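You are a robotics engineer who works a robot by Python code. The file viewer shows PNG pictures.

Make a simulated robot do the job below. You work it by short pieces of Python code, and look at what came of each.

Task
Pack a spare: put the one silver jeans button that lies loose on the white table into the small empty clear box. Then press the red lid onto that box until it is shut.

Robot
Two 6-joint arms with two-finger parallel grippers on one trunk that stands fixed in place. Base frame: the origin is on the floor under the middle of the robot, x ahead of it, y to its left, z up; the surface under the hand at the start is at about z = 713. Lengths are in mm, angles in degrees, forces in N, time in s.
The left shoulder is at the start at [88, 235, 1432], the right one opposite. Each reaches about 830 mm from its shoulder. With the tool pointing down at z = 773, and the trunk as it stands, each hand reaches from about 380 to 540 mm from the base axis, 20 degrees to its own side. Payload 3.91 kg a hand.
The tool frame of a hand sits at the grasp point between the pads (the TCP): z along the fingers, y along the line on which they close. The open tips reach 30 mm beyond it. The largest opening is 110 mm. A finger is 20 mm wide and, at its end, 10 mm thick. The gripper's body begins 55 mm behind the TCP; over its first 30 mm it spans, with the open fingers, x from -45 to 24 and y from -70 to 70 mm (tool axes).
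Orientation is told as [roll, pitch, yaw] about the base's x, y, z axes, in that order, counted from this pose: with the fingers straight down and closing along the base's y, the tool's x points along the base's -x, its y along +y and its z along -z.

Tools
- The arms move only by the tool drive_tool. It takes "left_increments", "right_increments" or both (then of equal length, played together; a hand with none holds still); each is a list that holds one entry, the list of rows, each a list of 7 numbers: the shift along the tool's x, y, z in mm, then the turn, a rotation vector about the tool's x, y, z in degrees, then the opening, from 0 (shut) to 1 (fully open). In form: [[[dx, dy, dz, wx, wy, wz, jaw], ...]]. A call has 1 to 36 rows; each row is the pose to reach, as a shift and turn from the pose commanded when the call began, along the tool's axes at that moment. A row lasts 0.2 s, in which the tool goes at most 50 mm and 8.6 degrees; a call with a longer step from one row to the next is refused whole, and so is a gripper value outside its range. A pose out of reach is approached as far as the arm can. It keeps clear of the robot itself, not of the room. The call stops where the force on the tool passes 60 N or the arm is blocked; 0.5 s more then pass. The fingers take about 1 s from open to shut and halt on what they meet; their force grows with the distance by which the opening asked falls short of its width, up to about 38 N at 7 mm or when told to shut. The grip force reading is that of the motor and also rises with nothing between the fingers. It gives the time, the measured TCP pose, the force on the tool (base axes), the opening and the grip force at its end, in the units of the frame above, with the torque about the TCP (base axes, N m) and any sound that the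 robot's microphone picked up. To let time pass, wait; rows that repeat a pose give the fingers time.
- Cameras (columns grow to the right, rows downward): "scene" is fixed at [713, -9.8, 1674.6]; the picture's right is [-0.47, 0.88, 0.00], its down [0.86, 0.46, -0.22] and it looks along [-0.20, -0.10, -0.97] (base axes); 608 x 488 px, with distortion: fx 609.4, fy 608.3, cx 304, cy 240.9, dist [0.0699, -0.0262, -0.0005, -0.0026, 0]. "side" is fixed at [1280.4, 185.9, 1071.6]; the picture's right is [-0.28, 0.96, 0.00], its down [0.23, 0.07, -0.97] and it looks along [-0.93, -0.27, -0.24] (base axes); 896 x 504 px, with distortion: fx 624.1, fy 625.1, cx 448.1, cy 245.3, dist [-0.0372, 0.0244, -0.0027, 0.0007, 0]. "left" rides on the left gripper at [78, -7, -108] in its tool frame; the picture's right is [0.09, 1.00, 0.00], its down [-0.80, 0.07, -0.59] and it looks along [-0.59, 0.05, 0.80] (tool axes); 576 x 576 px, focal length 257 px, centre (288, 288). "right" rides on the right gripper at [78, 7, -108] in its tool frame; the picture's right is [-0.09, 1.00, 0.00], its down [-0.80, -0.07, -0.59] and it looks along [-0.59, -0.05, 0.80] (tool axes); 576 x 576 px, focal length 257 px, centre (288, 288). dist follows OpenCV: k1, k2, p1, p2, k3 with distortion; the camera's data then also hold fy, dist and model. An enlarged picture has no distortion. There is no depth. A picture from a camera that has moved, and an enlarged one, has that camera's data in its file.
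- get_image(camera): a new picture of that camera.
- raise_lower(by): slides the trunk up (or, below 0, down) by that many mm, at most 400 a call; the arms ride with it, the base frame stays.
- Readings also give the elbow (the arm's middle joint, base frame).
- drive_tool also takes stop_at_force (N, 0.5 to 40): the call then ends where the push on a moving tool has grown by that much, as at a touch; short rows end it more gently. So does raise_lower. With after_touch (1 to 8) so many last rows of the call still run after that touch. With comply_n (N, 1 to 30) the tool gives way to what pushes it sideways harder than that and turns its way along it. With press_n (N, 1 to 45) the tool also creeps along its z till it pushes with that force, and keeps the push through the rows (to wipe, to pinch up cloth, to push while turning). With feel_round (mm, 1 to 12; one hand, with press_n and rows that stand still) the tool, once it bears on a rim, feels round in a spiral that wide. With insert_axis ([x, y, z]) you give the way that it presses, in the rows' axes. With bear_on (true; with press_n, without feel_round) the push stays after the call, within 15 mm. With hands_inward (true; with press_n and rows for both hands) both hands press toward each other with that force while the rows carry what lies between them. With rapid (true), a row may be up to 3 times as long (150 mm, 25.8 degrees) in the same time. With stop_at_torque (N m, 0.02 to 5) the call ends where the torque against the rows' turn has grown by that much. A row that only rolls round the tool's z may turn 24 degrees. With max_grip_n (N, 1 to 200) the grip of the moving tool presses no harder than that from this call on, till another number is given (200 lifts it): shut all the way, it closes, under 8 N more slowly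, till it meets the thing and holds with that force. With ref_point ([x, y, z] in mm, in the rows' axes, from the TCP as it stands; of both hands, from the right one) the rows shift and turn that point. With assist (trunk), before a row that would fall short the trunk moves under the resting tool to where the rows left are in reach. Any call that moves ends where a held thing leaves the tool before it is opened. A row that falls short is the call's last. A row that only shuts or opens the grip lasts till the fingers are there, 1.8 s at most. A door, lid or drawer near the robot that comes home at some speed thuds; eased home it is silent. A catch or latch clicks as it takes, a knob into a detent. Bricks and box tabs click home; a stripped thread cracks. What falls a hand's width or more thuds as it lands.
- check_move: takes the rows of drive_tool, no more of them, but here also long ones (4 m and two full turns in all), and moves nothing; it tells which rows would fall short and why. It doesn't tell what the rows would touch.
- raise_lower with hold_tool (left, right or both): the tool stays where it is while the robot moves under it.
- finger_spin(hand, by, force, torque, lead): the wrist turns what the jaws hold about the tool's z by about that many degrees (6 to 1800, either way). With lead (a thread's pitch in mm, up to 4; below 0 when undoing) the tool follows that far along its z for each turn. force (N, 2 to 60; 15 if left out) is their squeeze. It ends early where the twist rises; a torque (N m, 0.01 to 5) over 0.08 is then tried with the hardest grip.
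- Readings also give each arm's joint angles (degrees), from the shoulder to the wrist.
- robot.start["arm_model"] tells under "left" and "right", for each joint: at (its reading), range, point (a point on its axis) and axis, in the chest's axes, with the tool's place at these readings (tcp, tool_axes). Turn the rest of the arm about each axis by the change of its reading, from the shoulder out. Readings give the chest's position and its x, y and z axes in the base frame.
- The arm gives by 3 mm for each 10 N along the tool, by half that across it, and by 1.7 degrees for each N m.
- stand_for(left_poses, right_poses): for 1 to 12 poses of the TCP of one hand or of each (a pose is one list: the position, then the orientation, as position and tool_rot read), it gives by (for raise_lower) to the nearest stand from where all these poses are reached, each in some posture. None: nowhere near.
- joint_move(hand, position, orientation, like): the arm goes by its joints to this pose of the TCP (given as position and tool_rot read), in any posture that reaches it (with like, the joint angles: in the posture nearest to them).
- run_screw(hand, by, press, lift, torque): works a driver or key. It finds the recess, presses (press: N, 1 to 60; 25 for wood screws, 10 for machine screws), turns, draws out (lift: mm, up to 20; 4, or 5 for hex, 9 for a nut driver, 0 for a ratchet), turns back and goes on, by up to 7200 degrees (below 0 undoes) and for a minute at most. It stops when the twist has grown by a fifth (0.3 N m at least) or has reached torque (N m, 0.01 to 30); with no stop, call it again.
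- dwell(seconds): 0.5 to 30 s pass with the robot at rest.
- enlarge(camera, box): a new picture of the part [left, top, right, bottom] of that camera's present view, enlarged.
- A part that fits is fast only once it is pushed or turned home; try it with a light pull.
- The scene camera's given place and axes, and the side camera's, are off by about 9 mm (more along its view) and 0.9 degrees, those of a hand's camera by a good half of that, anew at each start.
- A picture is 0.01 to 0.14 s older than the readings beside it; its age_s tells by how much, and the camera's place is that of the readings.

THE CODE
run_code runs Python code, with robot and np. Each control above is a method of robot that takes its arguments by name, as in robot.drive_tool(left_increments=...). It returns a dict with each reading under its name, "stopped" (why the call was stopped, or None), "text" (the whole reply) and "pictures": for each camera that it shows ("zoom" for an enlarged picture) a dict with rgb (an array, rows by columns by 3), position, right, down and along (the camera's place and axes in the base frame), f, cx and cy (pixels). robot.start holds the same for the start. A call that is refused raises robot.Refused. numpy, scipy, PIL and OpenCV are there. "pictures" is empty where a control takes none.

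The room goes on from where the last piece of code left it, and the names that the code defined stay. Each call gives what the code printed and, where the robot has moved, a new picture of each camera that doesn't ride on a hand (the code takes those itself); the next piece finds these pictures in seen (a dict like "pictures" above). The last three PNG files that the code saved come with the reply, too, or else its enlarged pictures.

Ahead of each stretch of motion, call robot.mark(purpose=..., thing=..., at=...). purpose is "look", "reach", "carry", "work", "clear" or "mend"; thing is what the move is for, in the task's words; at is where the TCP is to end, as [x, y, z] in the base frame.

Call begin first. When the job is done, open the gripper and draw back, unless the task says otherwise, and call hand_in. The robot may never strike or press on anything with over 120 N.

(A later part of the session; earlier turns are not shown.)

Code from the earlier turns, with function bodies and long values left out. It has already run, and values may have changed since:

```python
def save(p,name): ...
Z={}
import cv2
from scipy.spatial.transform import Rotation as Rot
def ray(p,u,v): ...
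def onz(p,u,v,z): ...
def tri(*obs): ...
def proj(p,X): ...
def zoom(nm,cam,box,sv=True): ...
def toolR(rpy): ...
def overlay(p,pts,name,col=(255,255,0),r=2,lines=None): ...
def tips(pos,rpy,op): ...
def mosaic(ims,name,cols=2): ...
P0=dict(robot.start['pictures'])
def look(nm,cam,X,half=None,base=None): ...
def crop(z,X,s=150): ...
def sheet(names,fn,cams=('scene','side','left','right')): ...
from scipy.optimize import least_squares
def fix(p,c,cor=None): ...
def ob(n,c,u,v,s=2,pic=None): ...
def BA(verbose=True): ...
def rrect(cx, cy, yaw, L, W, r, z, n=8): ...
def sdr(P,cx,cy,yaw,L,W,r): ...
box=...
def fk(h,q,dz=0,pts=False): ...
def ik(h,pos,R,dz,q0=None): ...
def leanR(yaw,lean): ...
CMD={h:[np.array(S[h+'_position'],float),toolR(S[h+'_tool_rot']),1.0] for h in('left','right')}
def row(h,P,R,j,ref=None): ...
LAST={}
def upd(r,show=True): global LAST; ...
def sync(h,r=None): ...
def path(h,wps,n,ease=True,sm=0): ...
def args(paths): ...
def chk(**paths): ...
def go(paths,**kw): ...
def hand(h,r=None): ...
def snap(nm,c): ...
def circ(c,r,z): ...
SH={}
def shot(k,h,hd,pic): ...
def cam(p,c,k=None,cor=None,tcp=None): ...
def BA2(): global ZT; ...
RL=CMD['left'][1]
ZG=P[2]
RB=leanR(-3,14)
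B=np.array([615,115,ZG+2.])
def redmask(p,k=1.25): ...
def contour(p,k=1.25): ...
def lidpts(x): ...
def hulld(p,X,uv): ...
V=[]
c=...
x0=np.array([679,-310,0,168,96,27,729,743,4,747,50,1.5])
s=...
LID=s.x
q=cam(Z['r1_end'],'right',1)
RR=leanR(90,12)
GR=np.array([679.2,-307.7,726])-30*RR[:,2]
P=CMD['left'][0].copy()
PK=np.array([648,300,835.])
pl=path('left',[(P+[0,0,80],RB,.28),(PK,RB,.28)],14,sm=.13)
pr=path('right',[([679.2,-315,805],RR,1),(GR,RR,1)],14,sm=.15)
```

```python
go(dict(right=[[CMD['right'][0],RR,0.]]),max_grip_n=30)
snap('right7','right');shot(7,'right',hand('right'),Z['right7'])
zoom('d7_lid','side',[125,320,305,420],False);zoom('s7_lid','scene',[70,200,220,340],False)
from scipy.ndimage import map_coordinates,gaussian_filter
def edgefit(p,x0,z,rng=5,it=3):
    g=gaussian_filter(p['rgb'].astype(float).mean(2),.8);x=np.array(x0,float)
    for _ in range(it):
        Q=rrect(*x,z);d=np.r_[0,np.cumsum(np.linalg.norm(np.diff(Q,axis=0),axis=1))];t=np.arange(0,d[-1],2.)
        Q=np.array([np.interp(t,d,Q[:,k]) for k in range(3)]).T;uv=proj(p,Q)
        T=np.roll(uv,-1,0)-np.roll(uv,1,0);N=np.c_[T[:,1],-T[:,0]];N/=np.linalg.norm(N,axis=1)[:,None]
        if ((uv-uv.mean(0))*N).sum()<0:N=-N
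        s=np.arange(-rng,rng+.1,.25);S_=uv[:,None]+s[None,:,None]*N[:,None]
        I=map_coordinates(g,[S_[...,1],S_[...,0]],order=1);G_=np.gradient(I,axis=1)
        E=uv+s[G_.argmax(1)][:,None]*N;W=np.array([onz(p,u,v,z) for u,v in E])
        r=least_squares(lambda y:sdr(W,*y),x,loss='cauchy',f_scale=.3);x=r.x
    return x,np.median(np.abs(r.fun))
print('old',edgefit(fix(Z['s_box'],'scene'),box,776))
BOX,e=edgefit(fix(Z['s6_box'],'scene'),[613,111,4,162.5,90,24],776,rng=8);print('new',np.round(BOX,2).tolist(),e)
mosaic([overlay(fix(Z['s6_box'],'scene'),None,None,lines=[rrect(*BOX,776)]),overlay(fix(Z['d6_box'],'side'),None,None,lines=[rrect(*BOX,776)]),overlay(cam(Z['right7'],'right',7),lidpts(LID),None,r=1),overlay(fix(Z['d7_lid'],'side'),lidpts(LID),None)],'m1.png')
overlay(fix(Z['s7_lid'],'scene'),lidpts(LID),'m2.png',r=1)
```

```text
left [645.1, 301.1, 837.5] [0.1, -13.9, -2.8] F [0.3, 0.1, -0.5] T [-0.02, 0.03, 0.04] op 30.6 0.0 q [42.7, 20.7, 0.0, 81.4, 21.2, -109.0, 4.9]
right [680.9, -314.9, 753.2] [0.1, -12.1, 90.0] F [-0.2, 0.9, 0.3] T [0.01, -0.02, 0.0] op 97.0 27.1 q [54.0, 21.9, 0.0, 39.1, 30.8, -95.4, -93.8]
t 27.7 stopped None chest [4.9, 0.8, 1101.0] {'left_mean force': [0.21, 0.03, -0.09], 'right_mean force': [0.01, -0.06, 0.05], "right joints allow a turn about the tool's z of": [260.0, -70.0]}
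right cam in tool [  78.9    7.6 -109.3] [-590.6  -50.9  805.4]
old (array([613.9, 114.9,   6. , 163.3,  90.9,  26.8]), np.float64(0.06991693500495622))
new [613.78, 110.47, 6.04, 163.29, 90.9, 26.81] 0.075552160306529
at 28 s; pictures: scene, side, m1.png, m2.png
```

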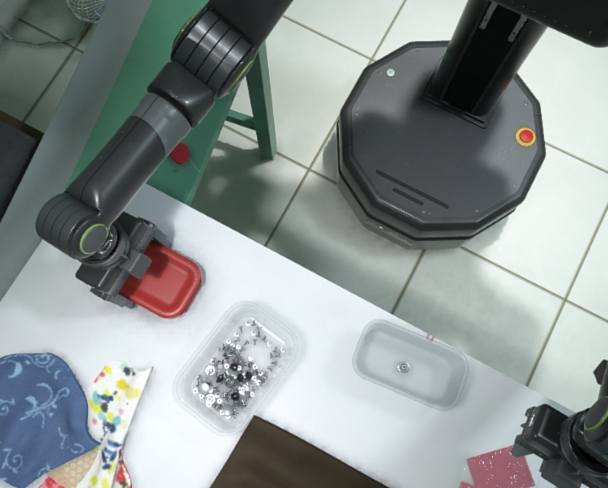

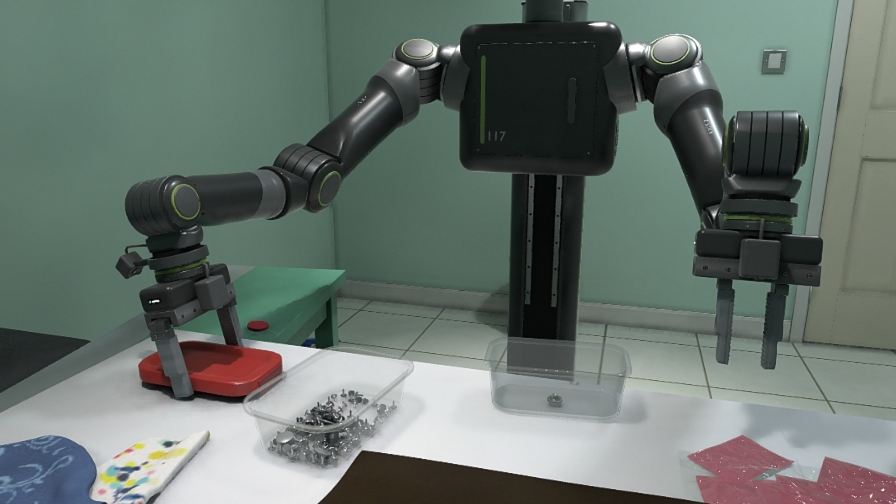

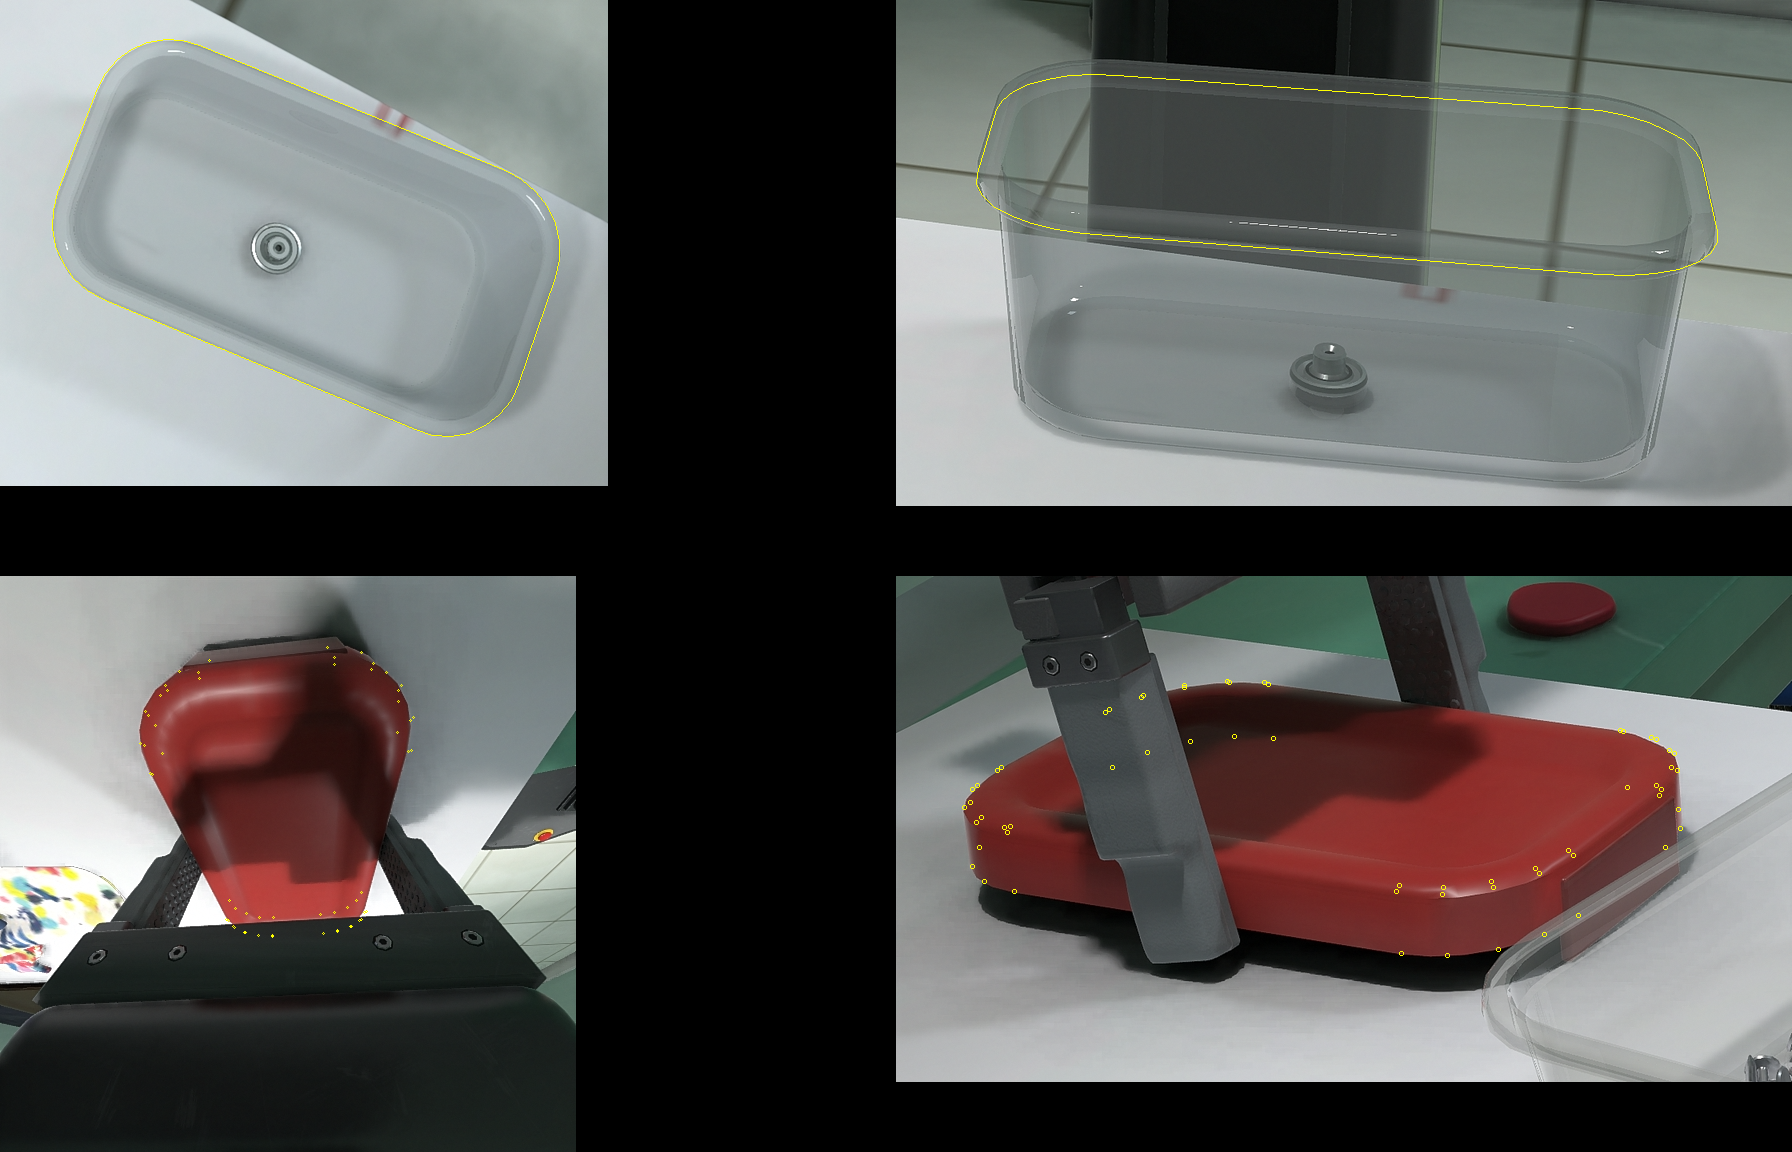

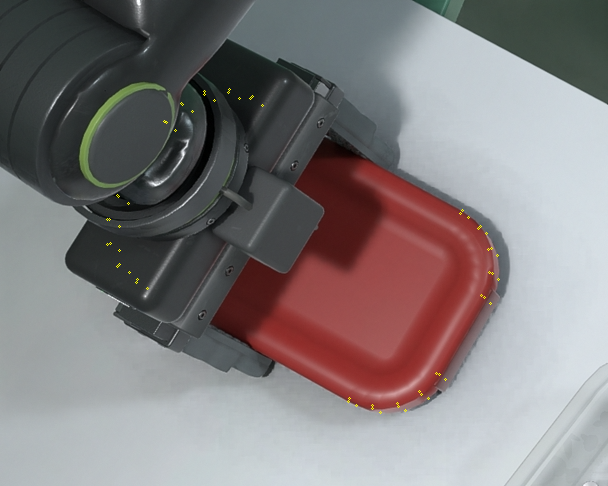

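```python
sc=fix(P0['scene'],'scene')
op_=[(243,301),(270,309),(297,326),(301,345),(272,389),(243,428),(222,435),(195,419),(175,398),(174,383),(200,346),(226,311)]
Ls=[]
for z in (775,790):
    W=np.array([onz(sc,u,v,z) for u,v in op_]);s=least_squares(lambda x:sdr(W,*x),[720,-110,90,190,130,25]);print(z,s.x);Ls.append(rrect(*s.x,z))
overlay(fix(zoom('t','side',[230,330,430,470],False),'side'),None,'m1.png',lines=Ls)
CMD['right'][0]=np.array([680.3,-314.6,754.0]);PG=CMD['right'][0].copy()
OFF=PG-np.array([680.1,-310.2,719.5])
def lid2tcp(x,y,z,yaw): return np.array([x,y,z])+Rot.from_euler('z',yaw,degrees=True).apply(OFF),leanR(90+yaw,12)
PH,RH=lid2tcp(BOX[0],BOX[1],788,BOX[2])
pr=path('right',[(PG+[0,-4,92],RR,0),([672,-250,PG[2]+94],leanR(91,12),0),(PH+[3,-20,20],RH,0),(PH,RH,0)],24,sm=.035)
print(np.array([p[0] for p in pr]));chk(right=pr)
```

```text
775 [ 734.2 -108.9   81.4  188.6  122.5   37.3]
790 [ 733.9 -107.3   81.4  185.5  120.4   36.7]
[[ 680.3 -315.1  764.4]
 [ 680.3 -315.6  777.9]
 [ 680.3 -316.3  794.1]
 [ 680.3 -317.2  812.9]
 [ 680.2 -317.1  832.9]
 [ 678.9 -306.8  845.1]
 [ 676.1 -283.7  847. ]
 [ 672.9 -258.   847.7]
 [ 669.  -231.3  847.7]
 [ 664.5 -203.8  847.2]
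 [ 659.9 -175.8  846.8]
 [ 655.4 -147.5  846.3]
 [ 650.8 -119.2  845.9]
 [ 646.2  -91.1  845.4]
 [ 641.8  -63.7  845. ]
 [ 637.4  -37.   844.5]
 [ 633.3  -11.4  844.1]
 [ 629.3   12.8  843.7]
 [ 625.7   35.4  843.3]
 [ 622.3   56.   843. ]
 [ 619.4   74.2  842. ]
 [ 617.1   88.4  837.2]
 [ 615.5   98.8  829.8]
 [ 614.4  106.1  822.5]]
every row is in reach
at 28 s; pictures: scene, side, m1.png
```

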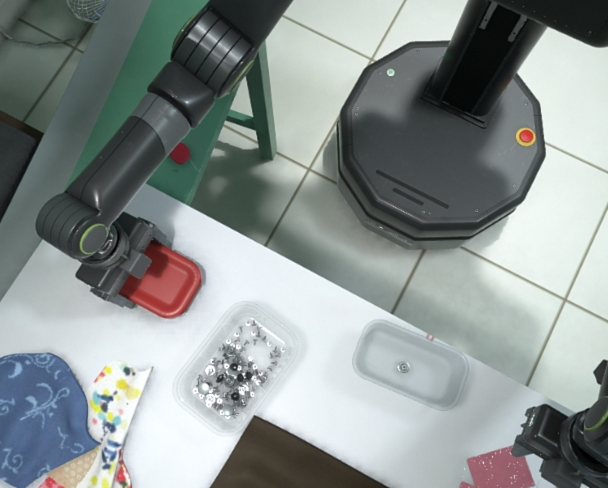

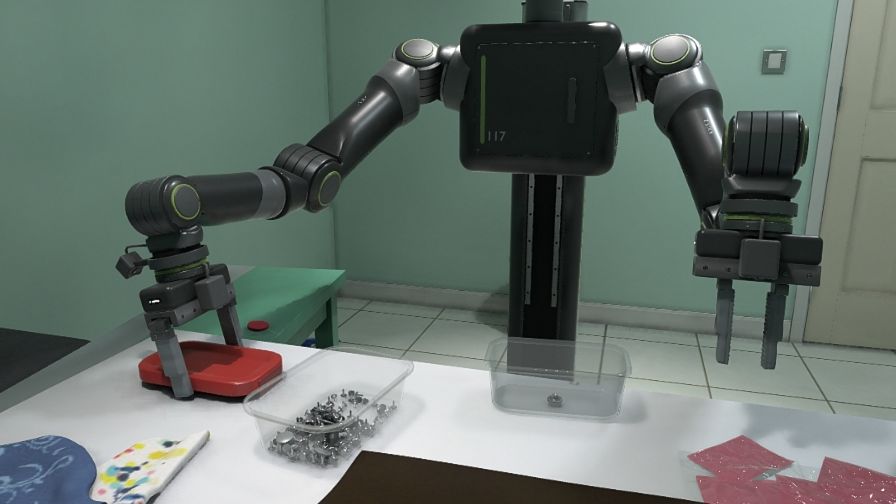

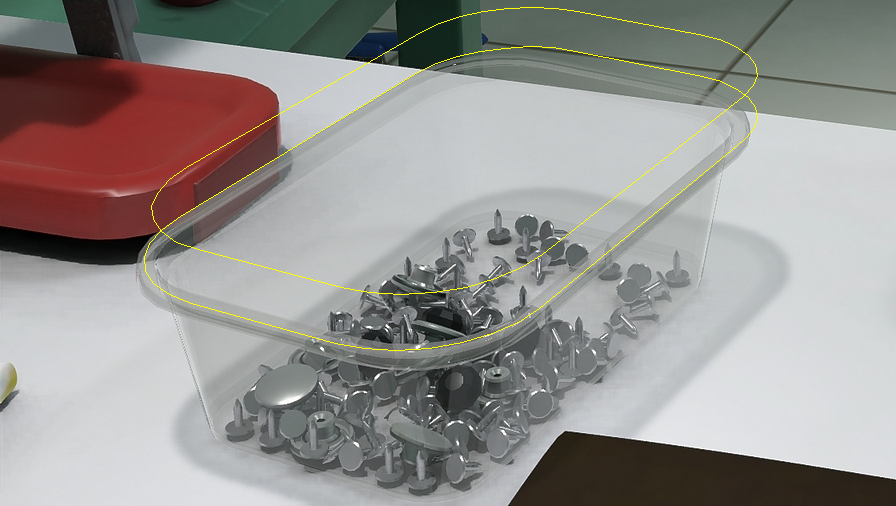

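```python
pr=path('right',[(PG+[0,0,76],RR,0),([672,-250,PG[2]+86],leanR(91,12),0),(PH+[3,-20,18],RH,0),(PH,RH,0)],24,sm=.045)
if chk(right=pr):
    robot.mark(purpose='carry',thing='red lid onto the small clear box',at=(PH+[0,0,-20]).tolist())
    go(dict(right=pr))
def views(k):
    for h in('left','right'): snap(f'{h}{k}',h);shot(k,h,hand(h),Z[f'{h}{k}'])
    zoom(f's{k}','scene',[340,310,480,422],False);zoom(f'd{k}','side',[465,305,655,412],False);zoom(f'l{k}','left',[0,20,240,260],False);zoom(f'r{k}','right',[125,0,425,300],False)
    save(Z[f'd{k}'],'m1.png');mosaic([overlay(Z[f'{n}{k}'],None,None) for n in 'slr'],'m2.png',3)
views(8)
```

```text
every row is in reach
left [645.9, 301.3, 836.3] [0.1, -13.9, -2.8] F [-0.3, 0.4, 0.1] T [0.0, 0.01, -0.02] op 30.6 0.0 q [42.8, 20.6, 0.0, 81.4, 21.1, -109.1, 4.9]
right [613.1, 106.0, 824.7] [-0.2, -12.0, 95.9] F [0.7, -0.6, -1.3] T [0.02, 0.0, 0.01] op 96.9 27.2 q [62.8, -19.4, 0.0, 46.6, 8.7, -100.7, -64.3]
t 33.7 stopped None chest [5.6, 2.9, 1101.8] {"right joints allow a turn about the tool's z of": [230.0, -100.0]}
left cam in tool [  78.8   -6.5 -110.4] [-593.6   53.7  803. ]
right cam in tool [  77.9    6.2 -107.9] [-592.9  -54.7  803.4]
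at 34 s; pictures: scene, side, m1.png, m2.png
```

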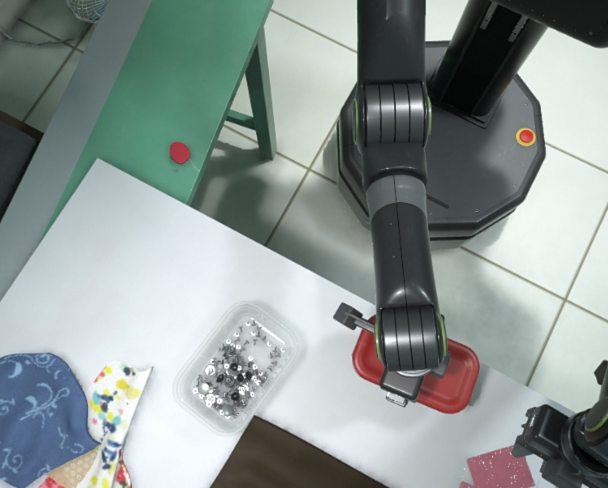

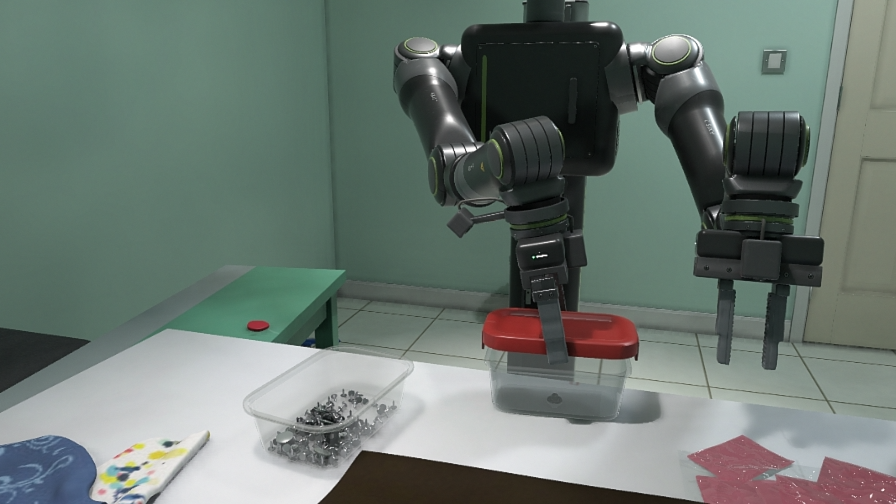

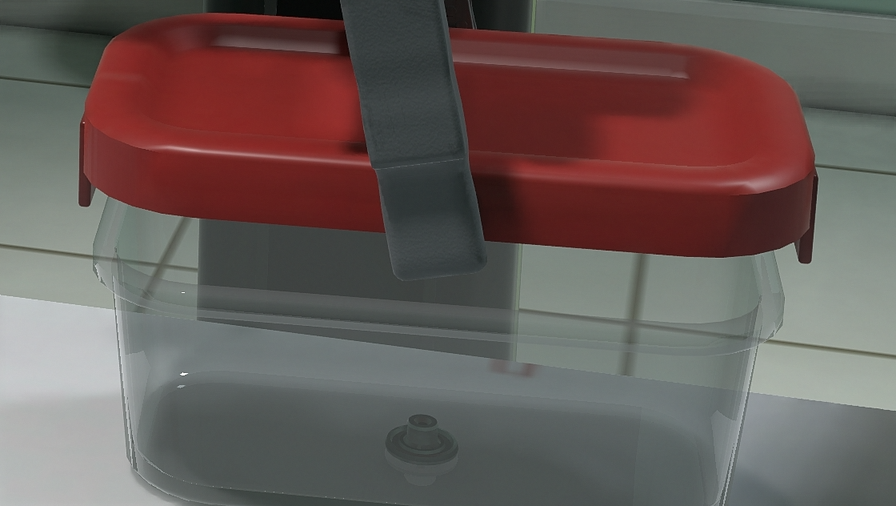

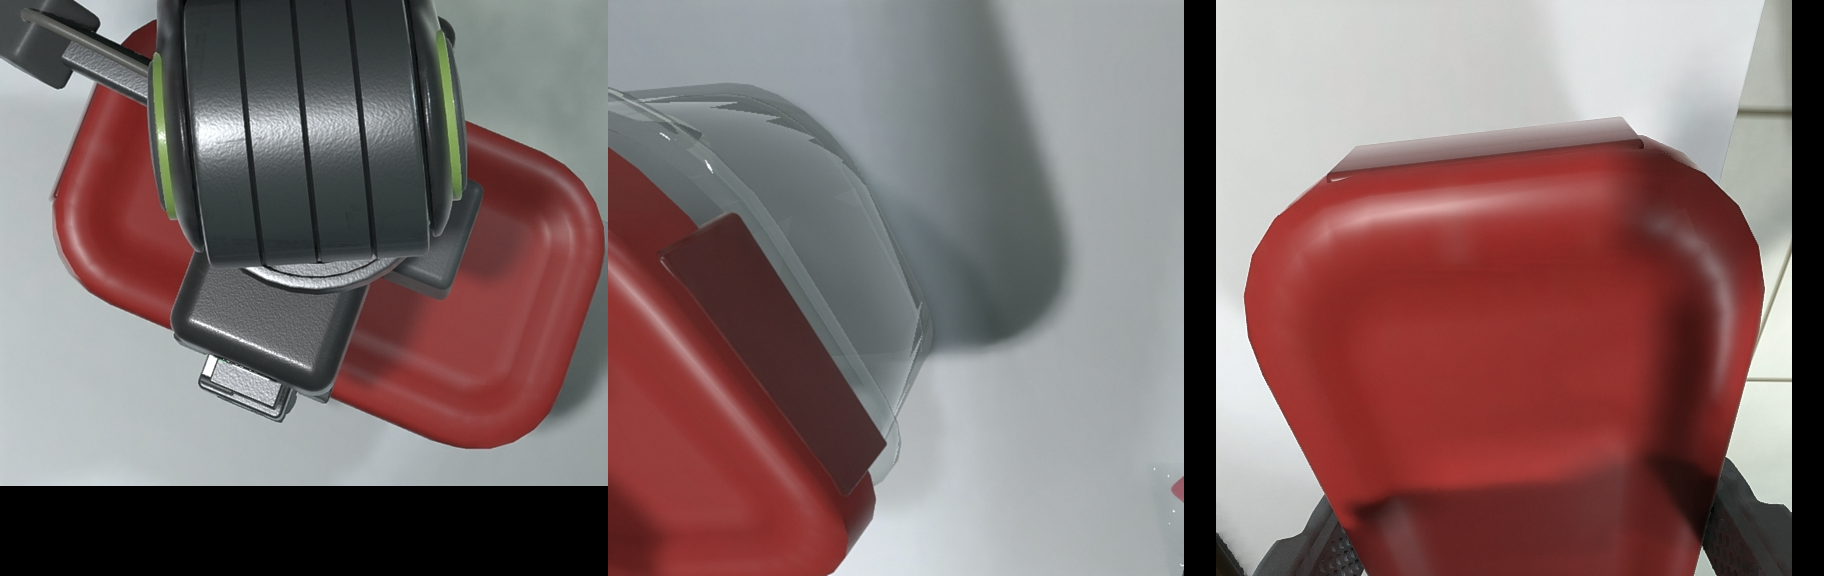

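```python
zoom('s8b','scene',[340,305,495,430],False)
shape=np.r_[0,0,0,LID[3:6],LID[6]-719.5,LID[7]-719.5,LID[8],LID[9]-719.5,50,1.5]
LP=lidpts(shape)
def lidw(x,P=None): return Rot.from_euler('xyz',x[3:6],degrees=True).apply(LP if P is None else P)+x[:3]
TAB=np.array([[sx*25,sy*85.3,z] for sy in(-1,1) for sx in(-1,1) for z in(0,22.3)])
def fitlid(x0,pics,thr=6):
    x=np.array(x0,float)
    cs=[]
    for p in pics:
        c=np.concatenate([a[:,0] for a in cv2.findContours(redmask(p),cv2.RETR_EXTERNAL,cv2.CHAIN_APPROX_NONE)[0] if len(a)>80]).astype(float)[::2]
        H,W=p['rgb'].shape[:2];cs.append(c[(c[:,0]>1)&(c[:,1]>1)&(c[:,0]<W-2)&(c[:,1]<H-2)])
    for t in(2*thr,thr,3):
        U=[(p,c[np.abs(hulld(p,lidw(x),c)+.5)<t]) for p,c in zip(pics,cs)]
        s=least_squares(lambda d:np.concatenate([hulld(p,lidw(x+d-10),c)+.5 for p,c in U]),np.full(6,10.),loss='soft_l1',diff_step=1e-4);x=x+s.x-10
    print('lid',np.round(x,2).tolist(),[len(c) for p,c in U],s.fun.std())
    return x
ps=[fix(Z['s8b'],'scene'),fix(Z['d8'],'side')]
X8=fitlid([613.5,111,790,0,0,6],ps)
X7=fitlid([680,-310,719.5,0,0,0],[fix(Z['s7_lid'],'scene'),fix(Z['d7_lid'],'side')])
print('box',BOX)
ims=[overlay(p,np.r_[lidw(X8),lidw(X8,TAB)],None,lines=[rrect(*BOX,776)]) for p in ps+[cam(Z['l8'],'left',8)]]
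ims[1].save('m1.png');mosaic([ims[0],ims[2]],'m2.png')
```

```text
lid [612.47, 110.79, 789.37, -0.12, -0.24, 5.79] [406, 679] 0.7824899860685666
lid [679.05, -310.97, 719.14, 0.09, 0.05, -0.19] [270, 566] 0.9802366037618604
box [613.8 110.5   6.  163.3  90.9  26.8]
at 34 s; pictures: m1.png, m2.png
```

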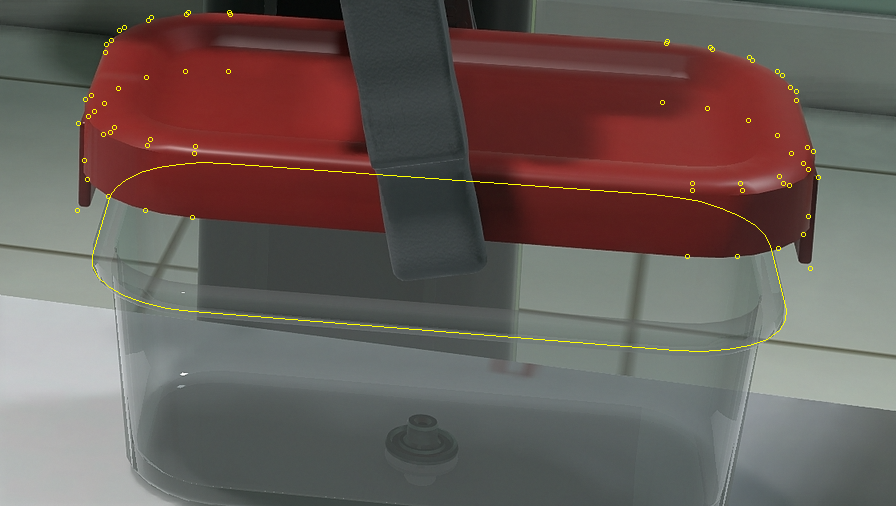

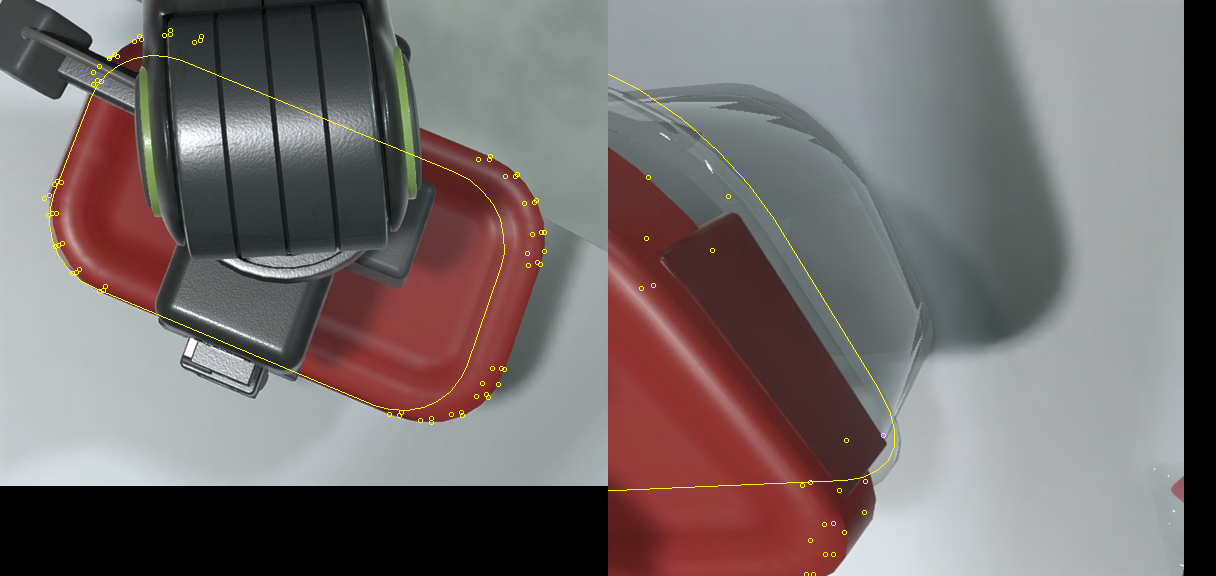

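```python
P=CMD['right'][0].copy();RS=Rot.from_euler('xyz',[.1,.2,.25],degrees=True).as_matrix()@RH
d=np.array([1.4,-.45,0])
pr=[[P+d*min(1,z/4)+[0,0,-z],RS,0.] for z in [2,4,6.5,9,11,13,15,17,19,21,23,25,27,29,31,33,35]]
go(dict(right=pr),stop_at_force=5)
print(LAST['text'])
views(9);zoom('s9b','scene',[340,305,495,430],False)
X9=fitlid(X8+np.r_[np.array(LAST['right_position'])-SH[8,'right']['hd'][0],0,0,0],[fix(Z['s9b'],'scene'),fix(Z['d9'],'side')])
```

```text
left [645.9, 301.4, 836.4] [0.0, -13.9, -2.8] F [1.2, 0.6, 0.4] T [0.01, -0.02, 0.02] op 30.6 0.0 q [42.8, 20.6, 0.0, 81.3, 21.0, -109.0, 4.9]
right [617.2, 105.8, 795.8] [0.0, -12.1, 96.5] F [-0.9, 1.4, 1.0] T [0.04, -0.04, 0.03] op 97.0 27.7 q [62.5, -19.0, 0.0, 41.5, 8.9, -95.9, -66.0]
t 37.3 stopped stopped in row 16 (right hand): the force on the tool changed by as much as was asked; the commanded pose now lies on the row's line, as far along as the tool got chest [5.3, 3.0, 1101.7] {"right joints allow a turn about the tool's z of": [230.0, -100.0], 'stopped in row 16 (right hand)': "the force on the tool changed by as much as was asked; the commanded pose now lies on the row's line, as far along as the tool got"}
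time_s: 37.3
left_position: [645.9, 301.4, 836.4]
left_tool_rot: [0.0, -13.9, -2.8]
left_force: [1.2, 0.6, 0.4]
left_ft_torque: [0.01, -0.02, 0.02]
left_opening: 30.6
left_finger_force: 0.0
left_joint angles: [42.8, 20.6, 0.0, 81.3, 21.0, -109.0, 4.9]
left_elbow: [339.6, 330.8, 880.8]
right_position: [617.2, 105.8, 795.8]
right_tool_rot: [0.0, -12.1, 96.5]
right_force: [-0.9, 1.4, 1.0]
right_ft_torque: [0.04, -0.04, 0.03]
right_opening: 97.0
right_finger_force: 27.7
right_joint angles: [62.5, -19.0, 0.0, 41.5, 8.9, -95.9, -66.0]
right_elbow: [363.5, -77.9, 953.9]
right joints allow a turn about the tool's z of: [230.0, -100.0]
trunk travel left (down, up): [-597.0, 343.0]
chest position: [5.3, 3.0, 1101.7]
chest axes: [[1.0, 0.0001, -0.0049], [-0.0001, 1.0, -0.0017], [0.0049, 0.0017, 1.0]]
stopped in row 16 (right hand): the force on the tool changed by as much as was asked; the commanded pose now lies on the row's line, as far along as the tool got
left cam in tool [  78.9   -6.8 -110.3] [-593.7   55.1  802.8]
right cam in tool [  79.1    7.6 -108.9] [-591.6  -51.6  804.5]
lid [615.35, 109.78, 761.55, -0.03, 0.12, 6.33] [398, 682] 0.7993485301869075
at 37 s; pictures: scene, side, m1.png, m2.png
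```

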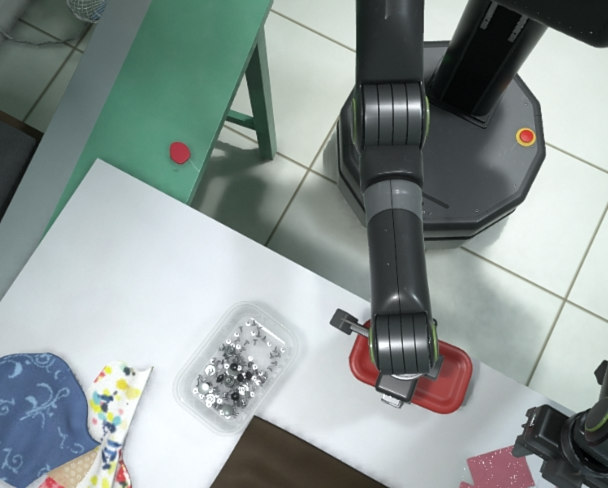

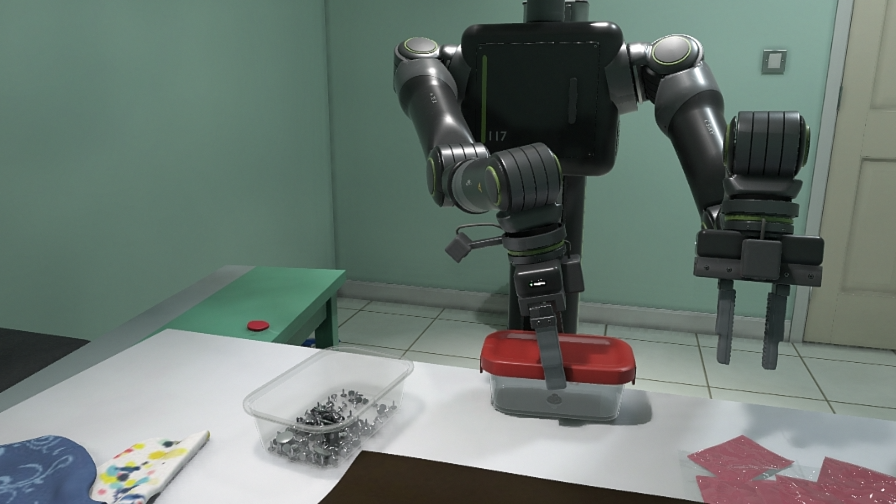

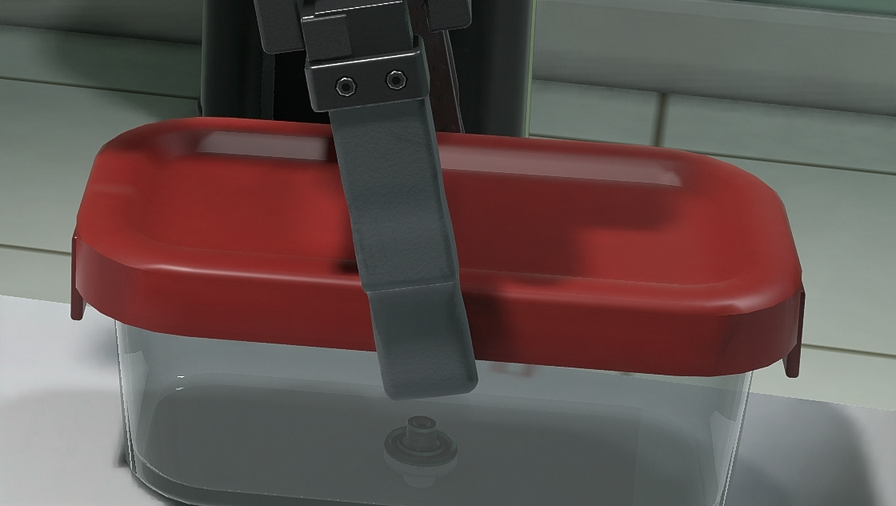

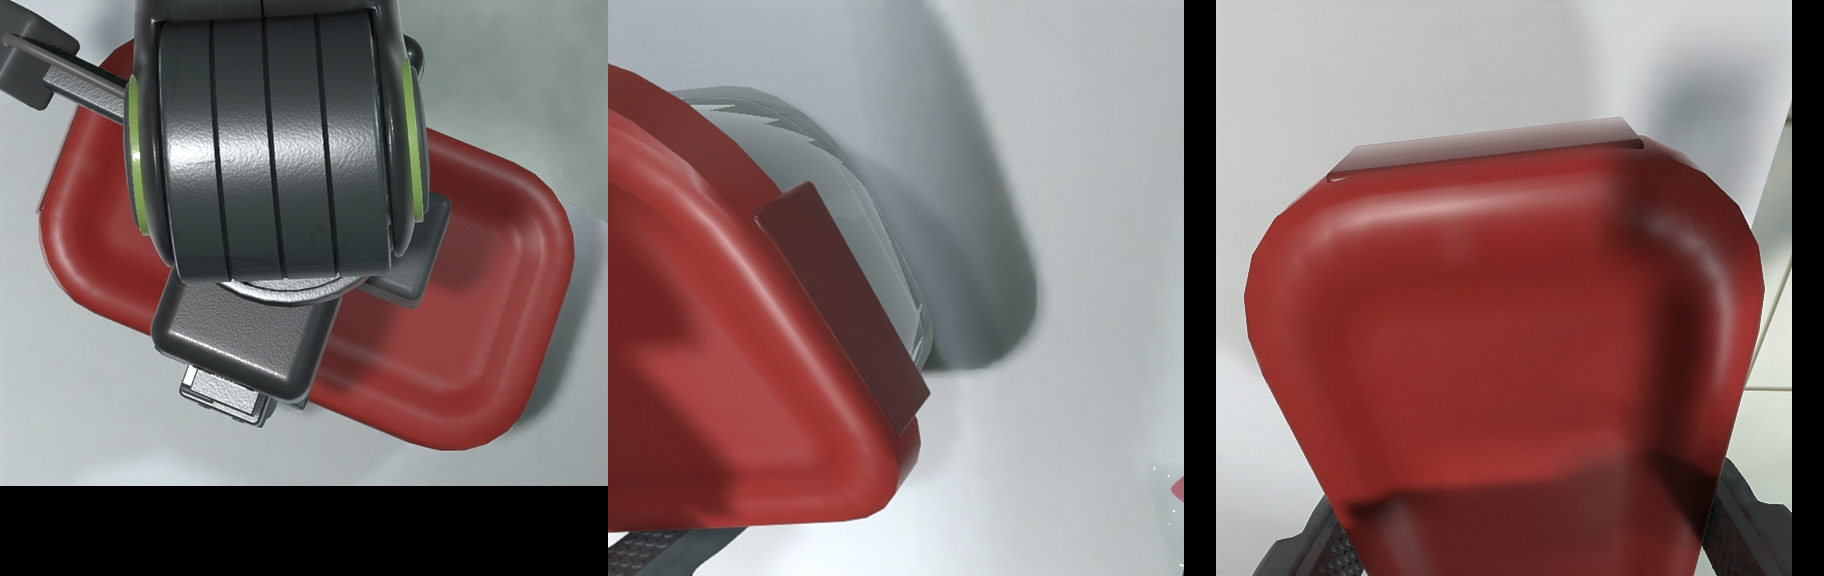

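```python
P=CMD['right'][0].copy();RS=CMD['right'][1];P9=P.copy()
robot.mark(purpose='work',thing='press the red lid onto the small clear box',at=(P+[0,0,-4]).tolist())
go(dict(right=[[P,RS,0.]]*5),press_n=35,insert_axis=(RS.T@[0,0,-1.]).tolist(),max_grip_n=200)
print(LAST['text'])
views(10);zoom('s10b','scene',[340,305,495,430],False)
X10=fitlid(X9+[0,0,-2,0,0,0],[fix(Z['s10b'],'scene'),fix(Z['d10'],'side')])
```

```text
left [642.4, 302.0, 838.3] [0.1, -14.0, -2.8] F [-0.5, 0.2, -0.2] T [0.01, -0.01, -0.02] op 30.6 0.1 q [42.9, 20.6, 0.0, 80.5, 21.0, -108.5, 4.6]
right [616.2, 105.2, 794.2] [-0.1, -12.1, 96.5] F [-5.9, -2.9, 34.8] T [-0.08, 0.36, -0.09] op 97.2 37.8 q [63.8, -18.7, 0.0, 38.3, 9.8, -93.9, -66.2]
t 38.4 stopped None chest [0.1, 0.6, 1102.2] {'left_mean force': [0.09, 0.01, -0.2], 'right_mean force': [-2.46, -1.46, 21.09], "right joints allow a turn about the tool's z of": [230.0, -100.0], 'heard': 'snap'}
time_s: 38.4
left_position: [642.4, 302.0, 838.3]
left_tool_rot: [0.1, -14.0, -2.8]
left_force: [-0.5, 0.2, -0.2]
left_mean force: [0.09, 0.01, -0.2]
left_ft_torque: [0.01, -0.01, -0.02]
left_opening: 30.6
left_finger_force: 0.1
left_joint angles: [42.9, 20.6, 0.0, 80.5, 21.0, -108.5, 4.6]
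left_elbow: [342.3, 329.3, 882.5]
right_position: [616.2, 105.2, 794.2]
right_tool_rot: [-0.1, -12.1, 96.5]
right_force: [-5.9, -2.9, 34.8]
right_mean force: [-2.46, -1.46, 21.09]
right_ft_torque: [-0.08, 0.36, -0.09]
right_opening: 97.2
right_finger_force: 37.8
right_joint angles: [63.8, -18.7, 0.0, 38.3, 9.8, -93.9, -66.2]
right_elbow: [366.3, -73.9, 953.7]
right joints allow a turn about the tool's z of: [230.0, -100.0]
trunk travel left (down, up): [-597.0, 343.0]
chest position: [0.1, 0.6, 1102.2]
chest axes: [[1.0, -0.0002, 0.0], [0.0002, 1.0, -0.0005], [0.0, 0.0005, 1.0]]
heard: snap
left cam in tool [  78.6   -8.3 -109.8] [-592.8   53.3  803.7]
right cam in tool [  78.2    7.3 -109.2] [-593.6  -51.5  803.1]
lid [615.1, 110.01, 760.18, 0.04, -0.04, 6.33] [398, 676] 0.7644455072215608
at 38 s; pictures: scene, side, m1.png, m2.png
```

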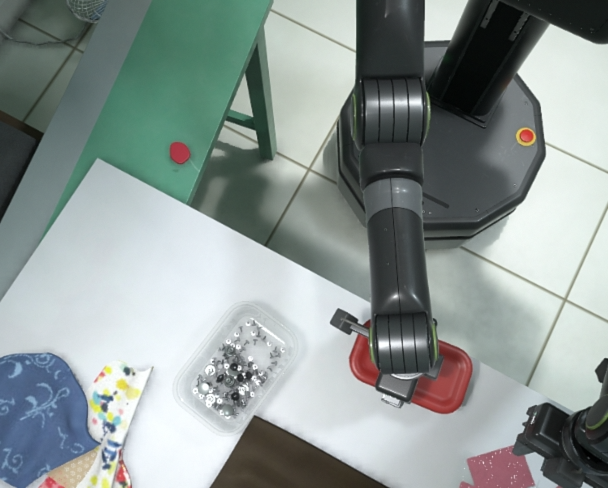

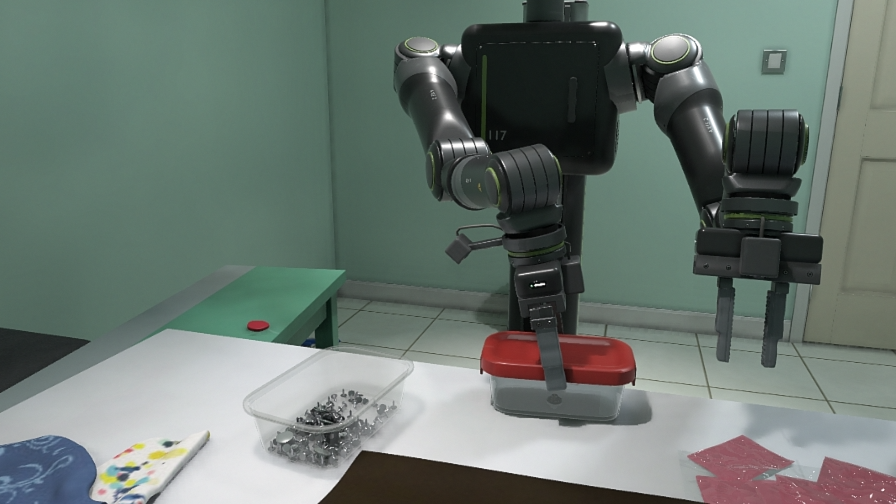

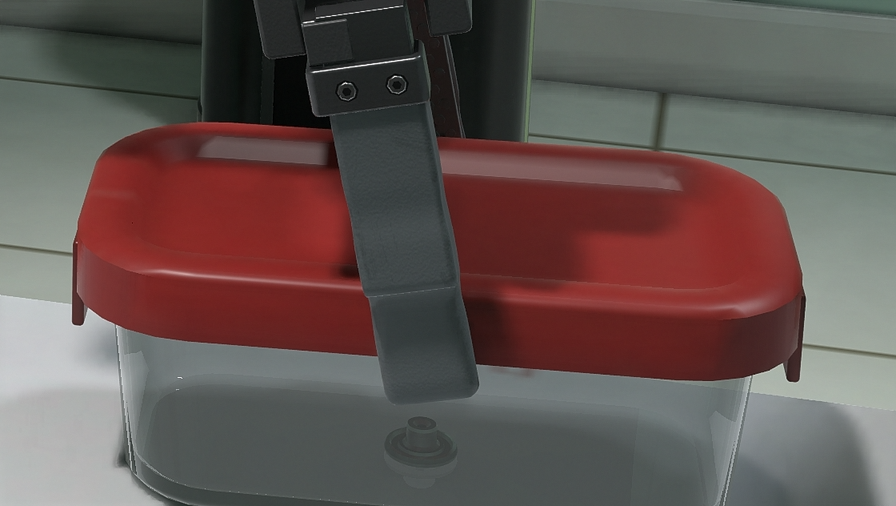

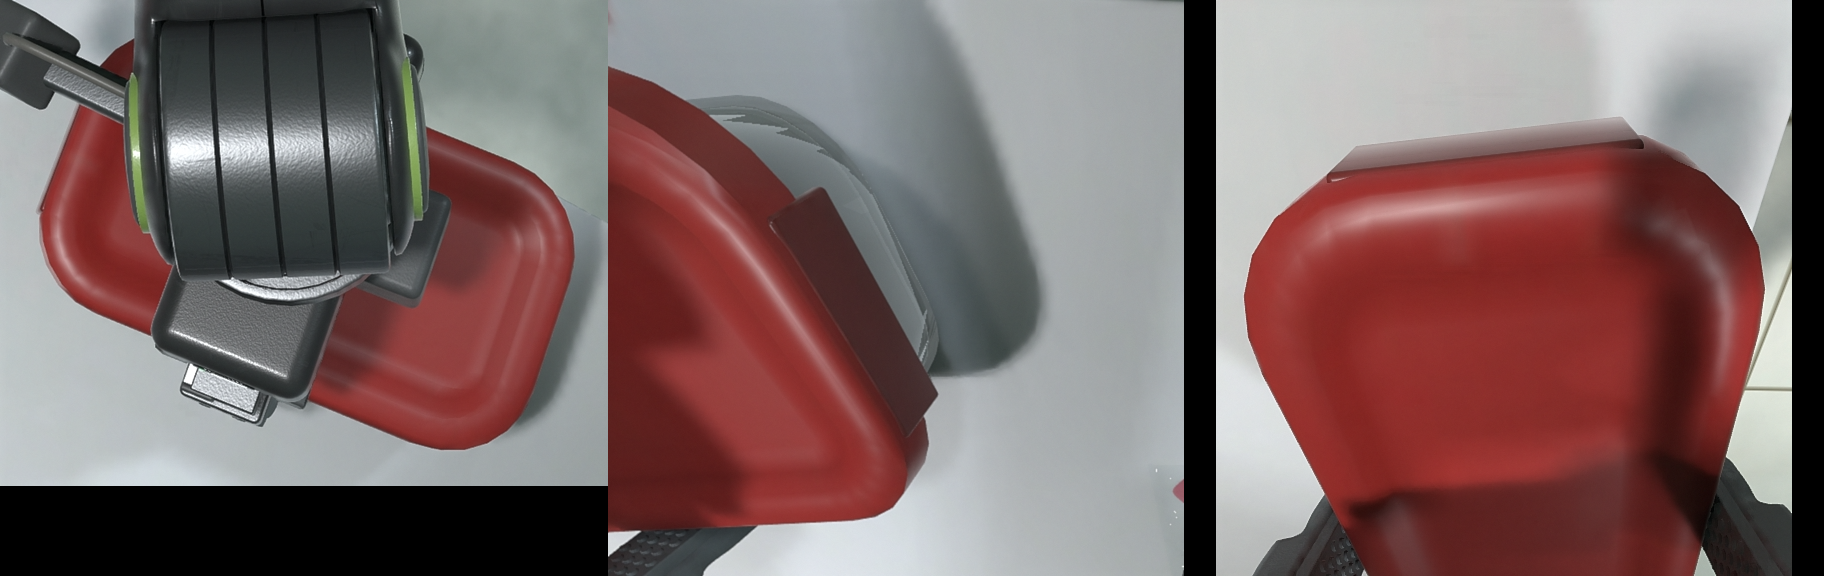

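```python
print(robot.get_image(camera='side')['text'])
sync('right');P=CMD['right'][0].copy();RS=CMD['right'][1];P10=P.copy()
robot.mark(purpose='work',thing='light pull on the red lid to check that it is shut',at=(P+[0,0,8]).tolist())
go(dict(right=[[P+[0,0,z],RS,0.] for z in(3,7,11,14)]))
print(LAST['text'])
zoom('d11w','side',[455,310,665,430],False);save(Z['d11w'],'m1.png')
zoom('s11b','scene',[340,305,495,430],False)
X11=fitlid(X10+np.r_[np.array(LAST['right_position'])-P10,0,0,0],[fix(Z['s11b'],'scene'),fix(Z['d11w'],'side')])
```

```text
taken
left [644.6, 300.9, 837.5] [0.0, -13.9, -2.8] F [-0.9, 0.7, 0.4] T [0.02, 0.0, -0.02] op 30.6 0.0 q [42.9, 20.6, 0.0, 81.0, 21.1, -108.9, 4.8]
right [616.9, 106.7, 794.2] [0.0, -12.1, 96.5] F [-2.6, -1.2, 7.8] T [0.03, 0.02, 0.0] op 97.2 38.6 q [62.9, -18.9, 0.0, 40.5, 9.2, -95.2, -66.1]
t 39.5 stopped None chest [5.0, 1.0, 1102.1] {"right joints allow a turn about the tool's z of": [230.0, -100.0]}
time_s: 39.5
left_position: [644.6, 300.9, 837.5]
left_tool_rot: [0.0, -13.9, -2.8]
left_force: [-0.9, 0.7, 0.4]
left_ft_torque: [0.02, 0.0, -0.02]
left_opening: 30.6
left_finger_force: 0.0
left_joint angles: [42.9, 20.6, 0.0, 81.0, 21.1, -108.9, 4.8]
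left_elbow: [345.8, 332.9, 883.7]
right_position: [616.9, 106.7, 794.2]
right_tool_rot: [0.0, -12.1, 96.5]
right_force: [-2.6, -1.2, 7.8]
right_ft_torque: [0.03, 0.02, 0.0]
right_opening: 97.2
right_finger_force: 38.6
right_joint angles: [62.9, -18.9, 0.0, 40.5, 9.2, -95.2, -66.1]
right_elbow: [367.6, -73.2, 950.0]
right joints allow a turn about the tool's z of: [230.0, -100.0]
trunk travel left (down, up): [-597.0, 343.0]
chest position: [5.0, 1.0, 1102.1]
chest axes: [[1.0, 0.0002, -0.0039], [-0.0002, 1.0, -0.0015], [0.0039, 0.0015, 1.0]]
lid [615.68, 110.16, 760.32, -0.02, 0.08, 6.37] [398, 606] 0.7526582243703153
at 40 s; pictures: scene, side, m1.png
```

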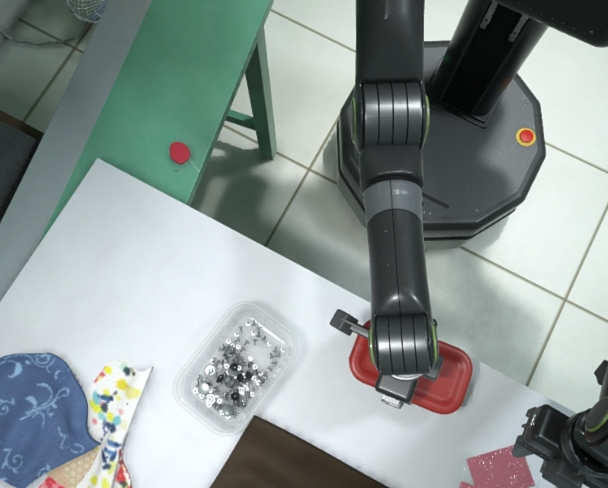

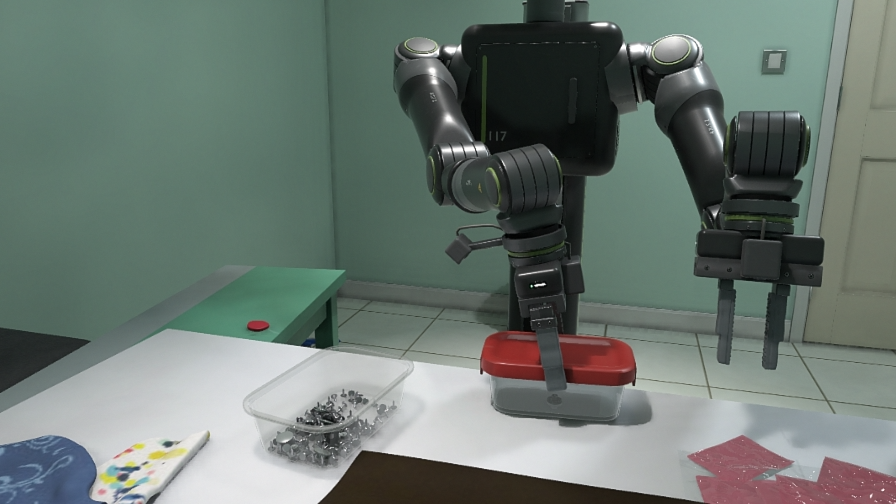

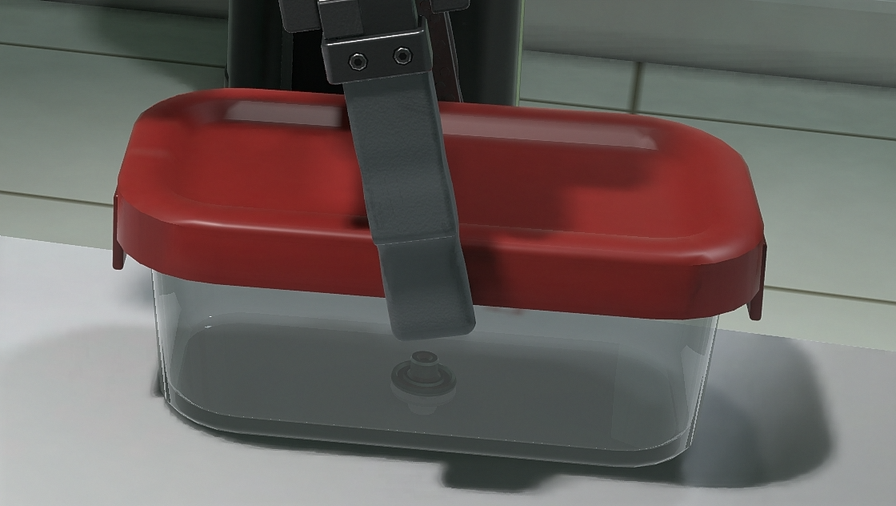

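```python
sync('right');P=CMD['right'][0].copy();RS=CMD['right'][1]
go(dict(right=[[P+[0,0,z],RS,0.] for z in(4,8,12)]))
zoom('d12w','side',[455,310,665,430],False);save(Z['d12w'],'m1.png')
zoom('s12b','scene',[340,305,495,430],False)
X12=fitlid(X11+np.r_[np.array(LAST['right_position'])-P,0,0,0],[fix(Z['s12b'],'scene'),fix(Z['d12w'],'side')])
def shift(a,b,bx):
    l,t,r,bo=bx;A=a['rgb'].astype(np.float32).mean(2);B=b['rgb'].astype(np.float32).mean(2)
    m=cv2.matchTemplate(B[t-45:bo+10,l-20:r+20],A[t:bo,l:r],cv2.TM_CCOEFF_NORMED);y,x=np.unravel_index(m.argmax(),m.shape);return x-20,y-45,round(float(m.max()),2)
for n,bx in dict(btn=(388,348,460,400),tabL=(105,185,140,275),tabR=(740,235,775,325),boxR=(660,420,705,462)).items(): print(n,shift(Z['d11w'],Z['d12w'],bx))
```

```text
left [644.6, 300.4, 837.6] [0.0, -13.9, -2.8] F [0.0, 0.1, -0.8] T [-0.02, -0.02, -0.01] op 30.6 0.0 q [42.8, 20.6, 0.0, 81.4, 21.1, -109.1, 4.9]
right [617.7, 105.2, 801.6] [0.2, -12.1, 96.3] F [0.2, 0.4, -0.8] T [-0.06, -0.01, -0.02] op 97.2 36.8 q [63.0, -18.9, 0.0, 42.0, 9.1, -96.7, -65.8]
t 40.4 stopped None chest [5.9, 1.6, 1102.1] {"right joints allow a turn about the tool's z of": [230.0, -100.0]}
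lid [616.26, 109.45, 767.56, -0.1, 0.14, 6.31] [400, 607] 0.7371449778031076
btn (np.int64(-2), np.int64(-23), 0.9)
tabL (np.int64(-2), np.int64(-25), 0.94)
tabR (np.int64(-1), np.int64(-24), 0.96)
boxR (np.int64(-1), np.int64(-24), 0.81)
at 40 s; pictures: scene, side, m1.png
```

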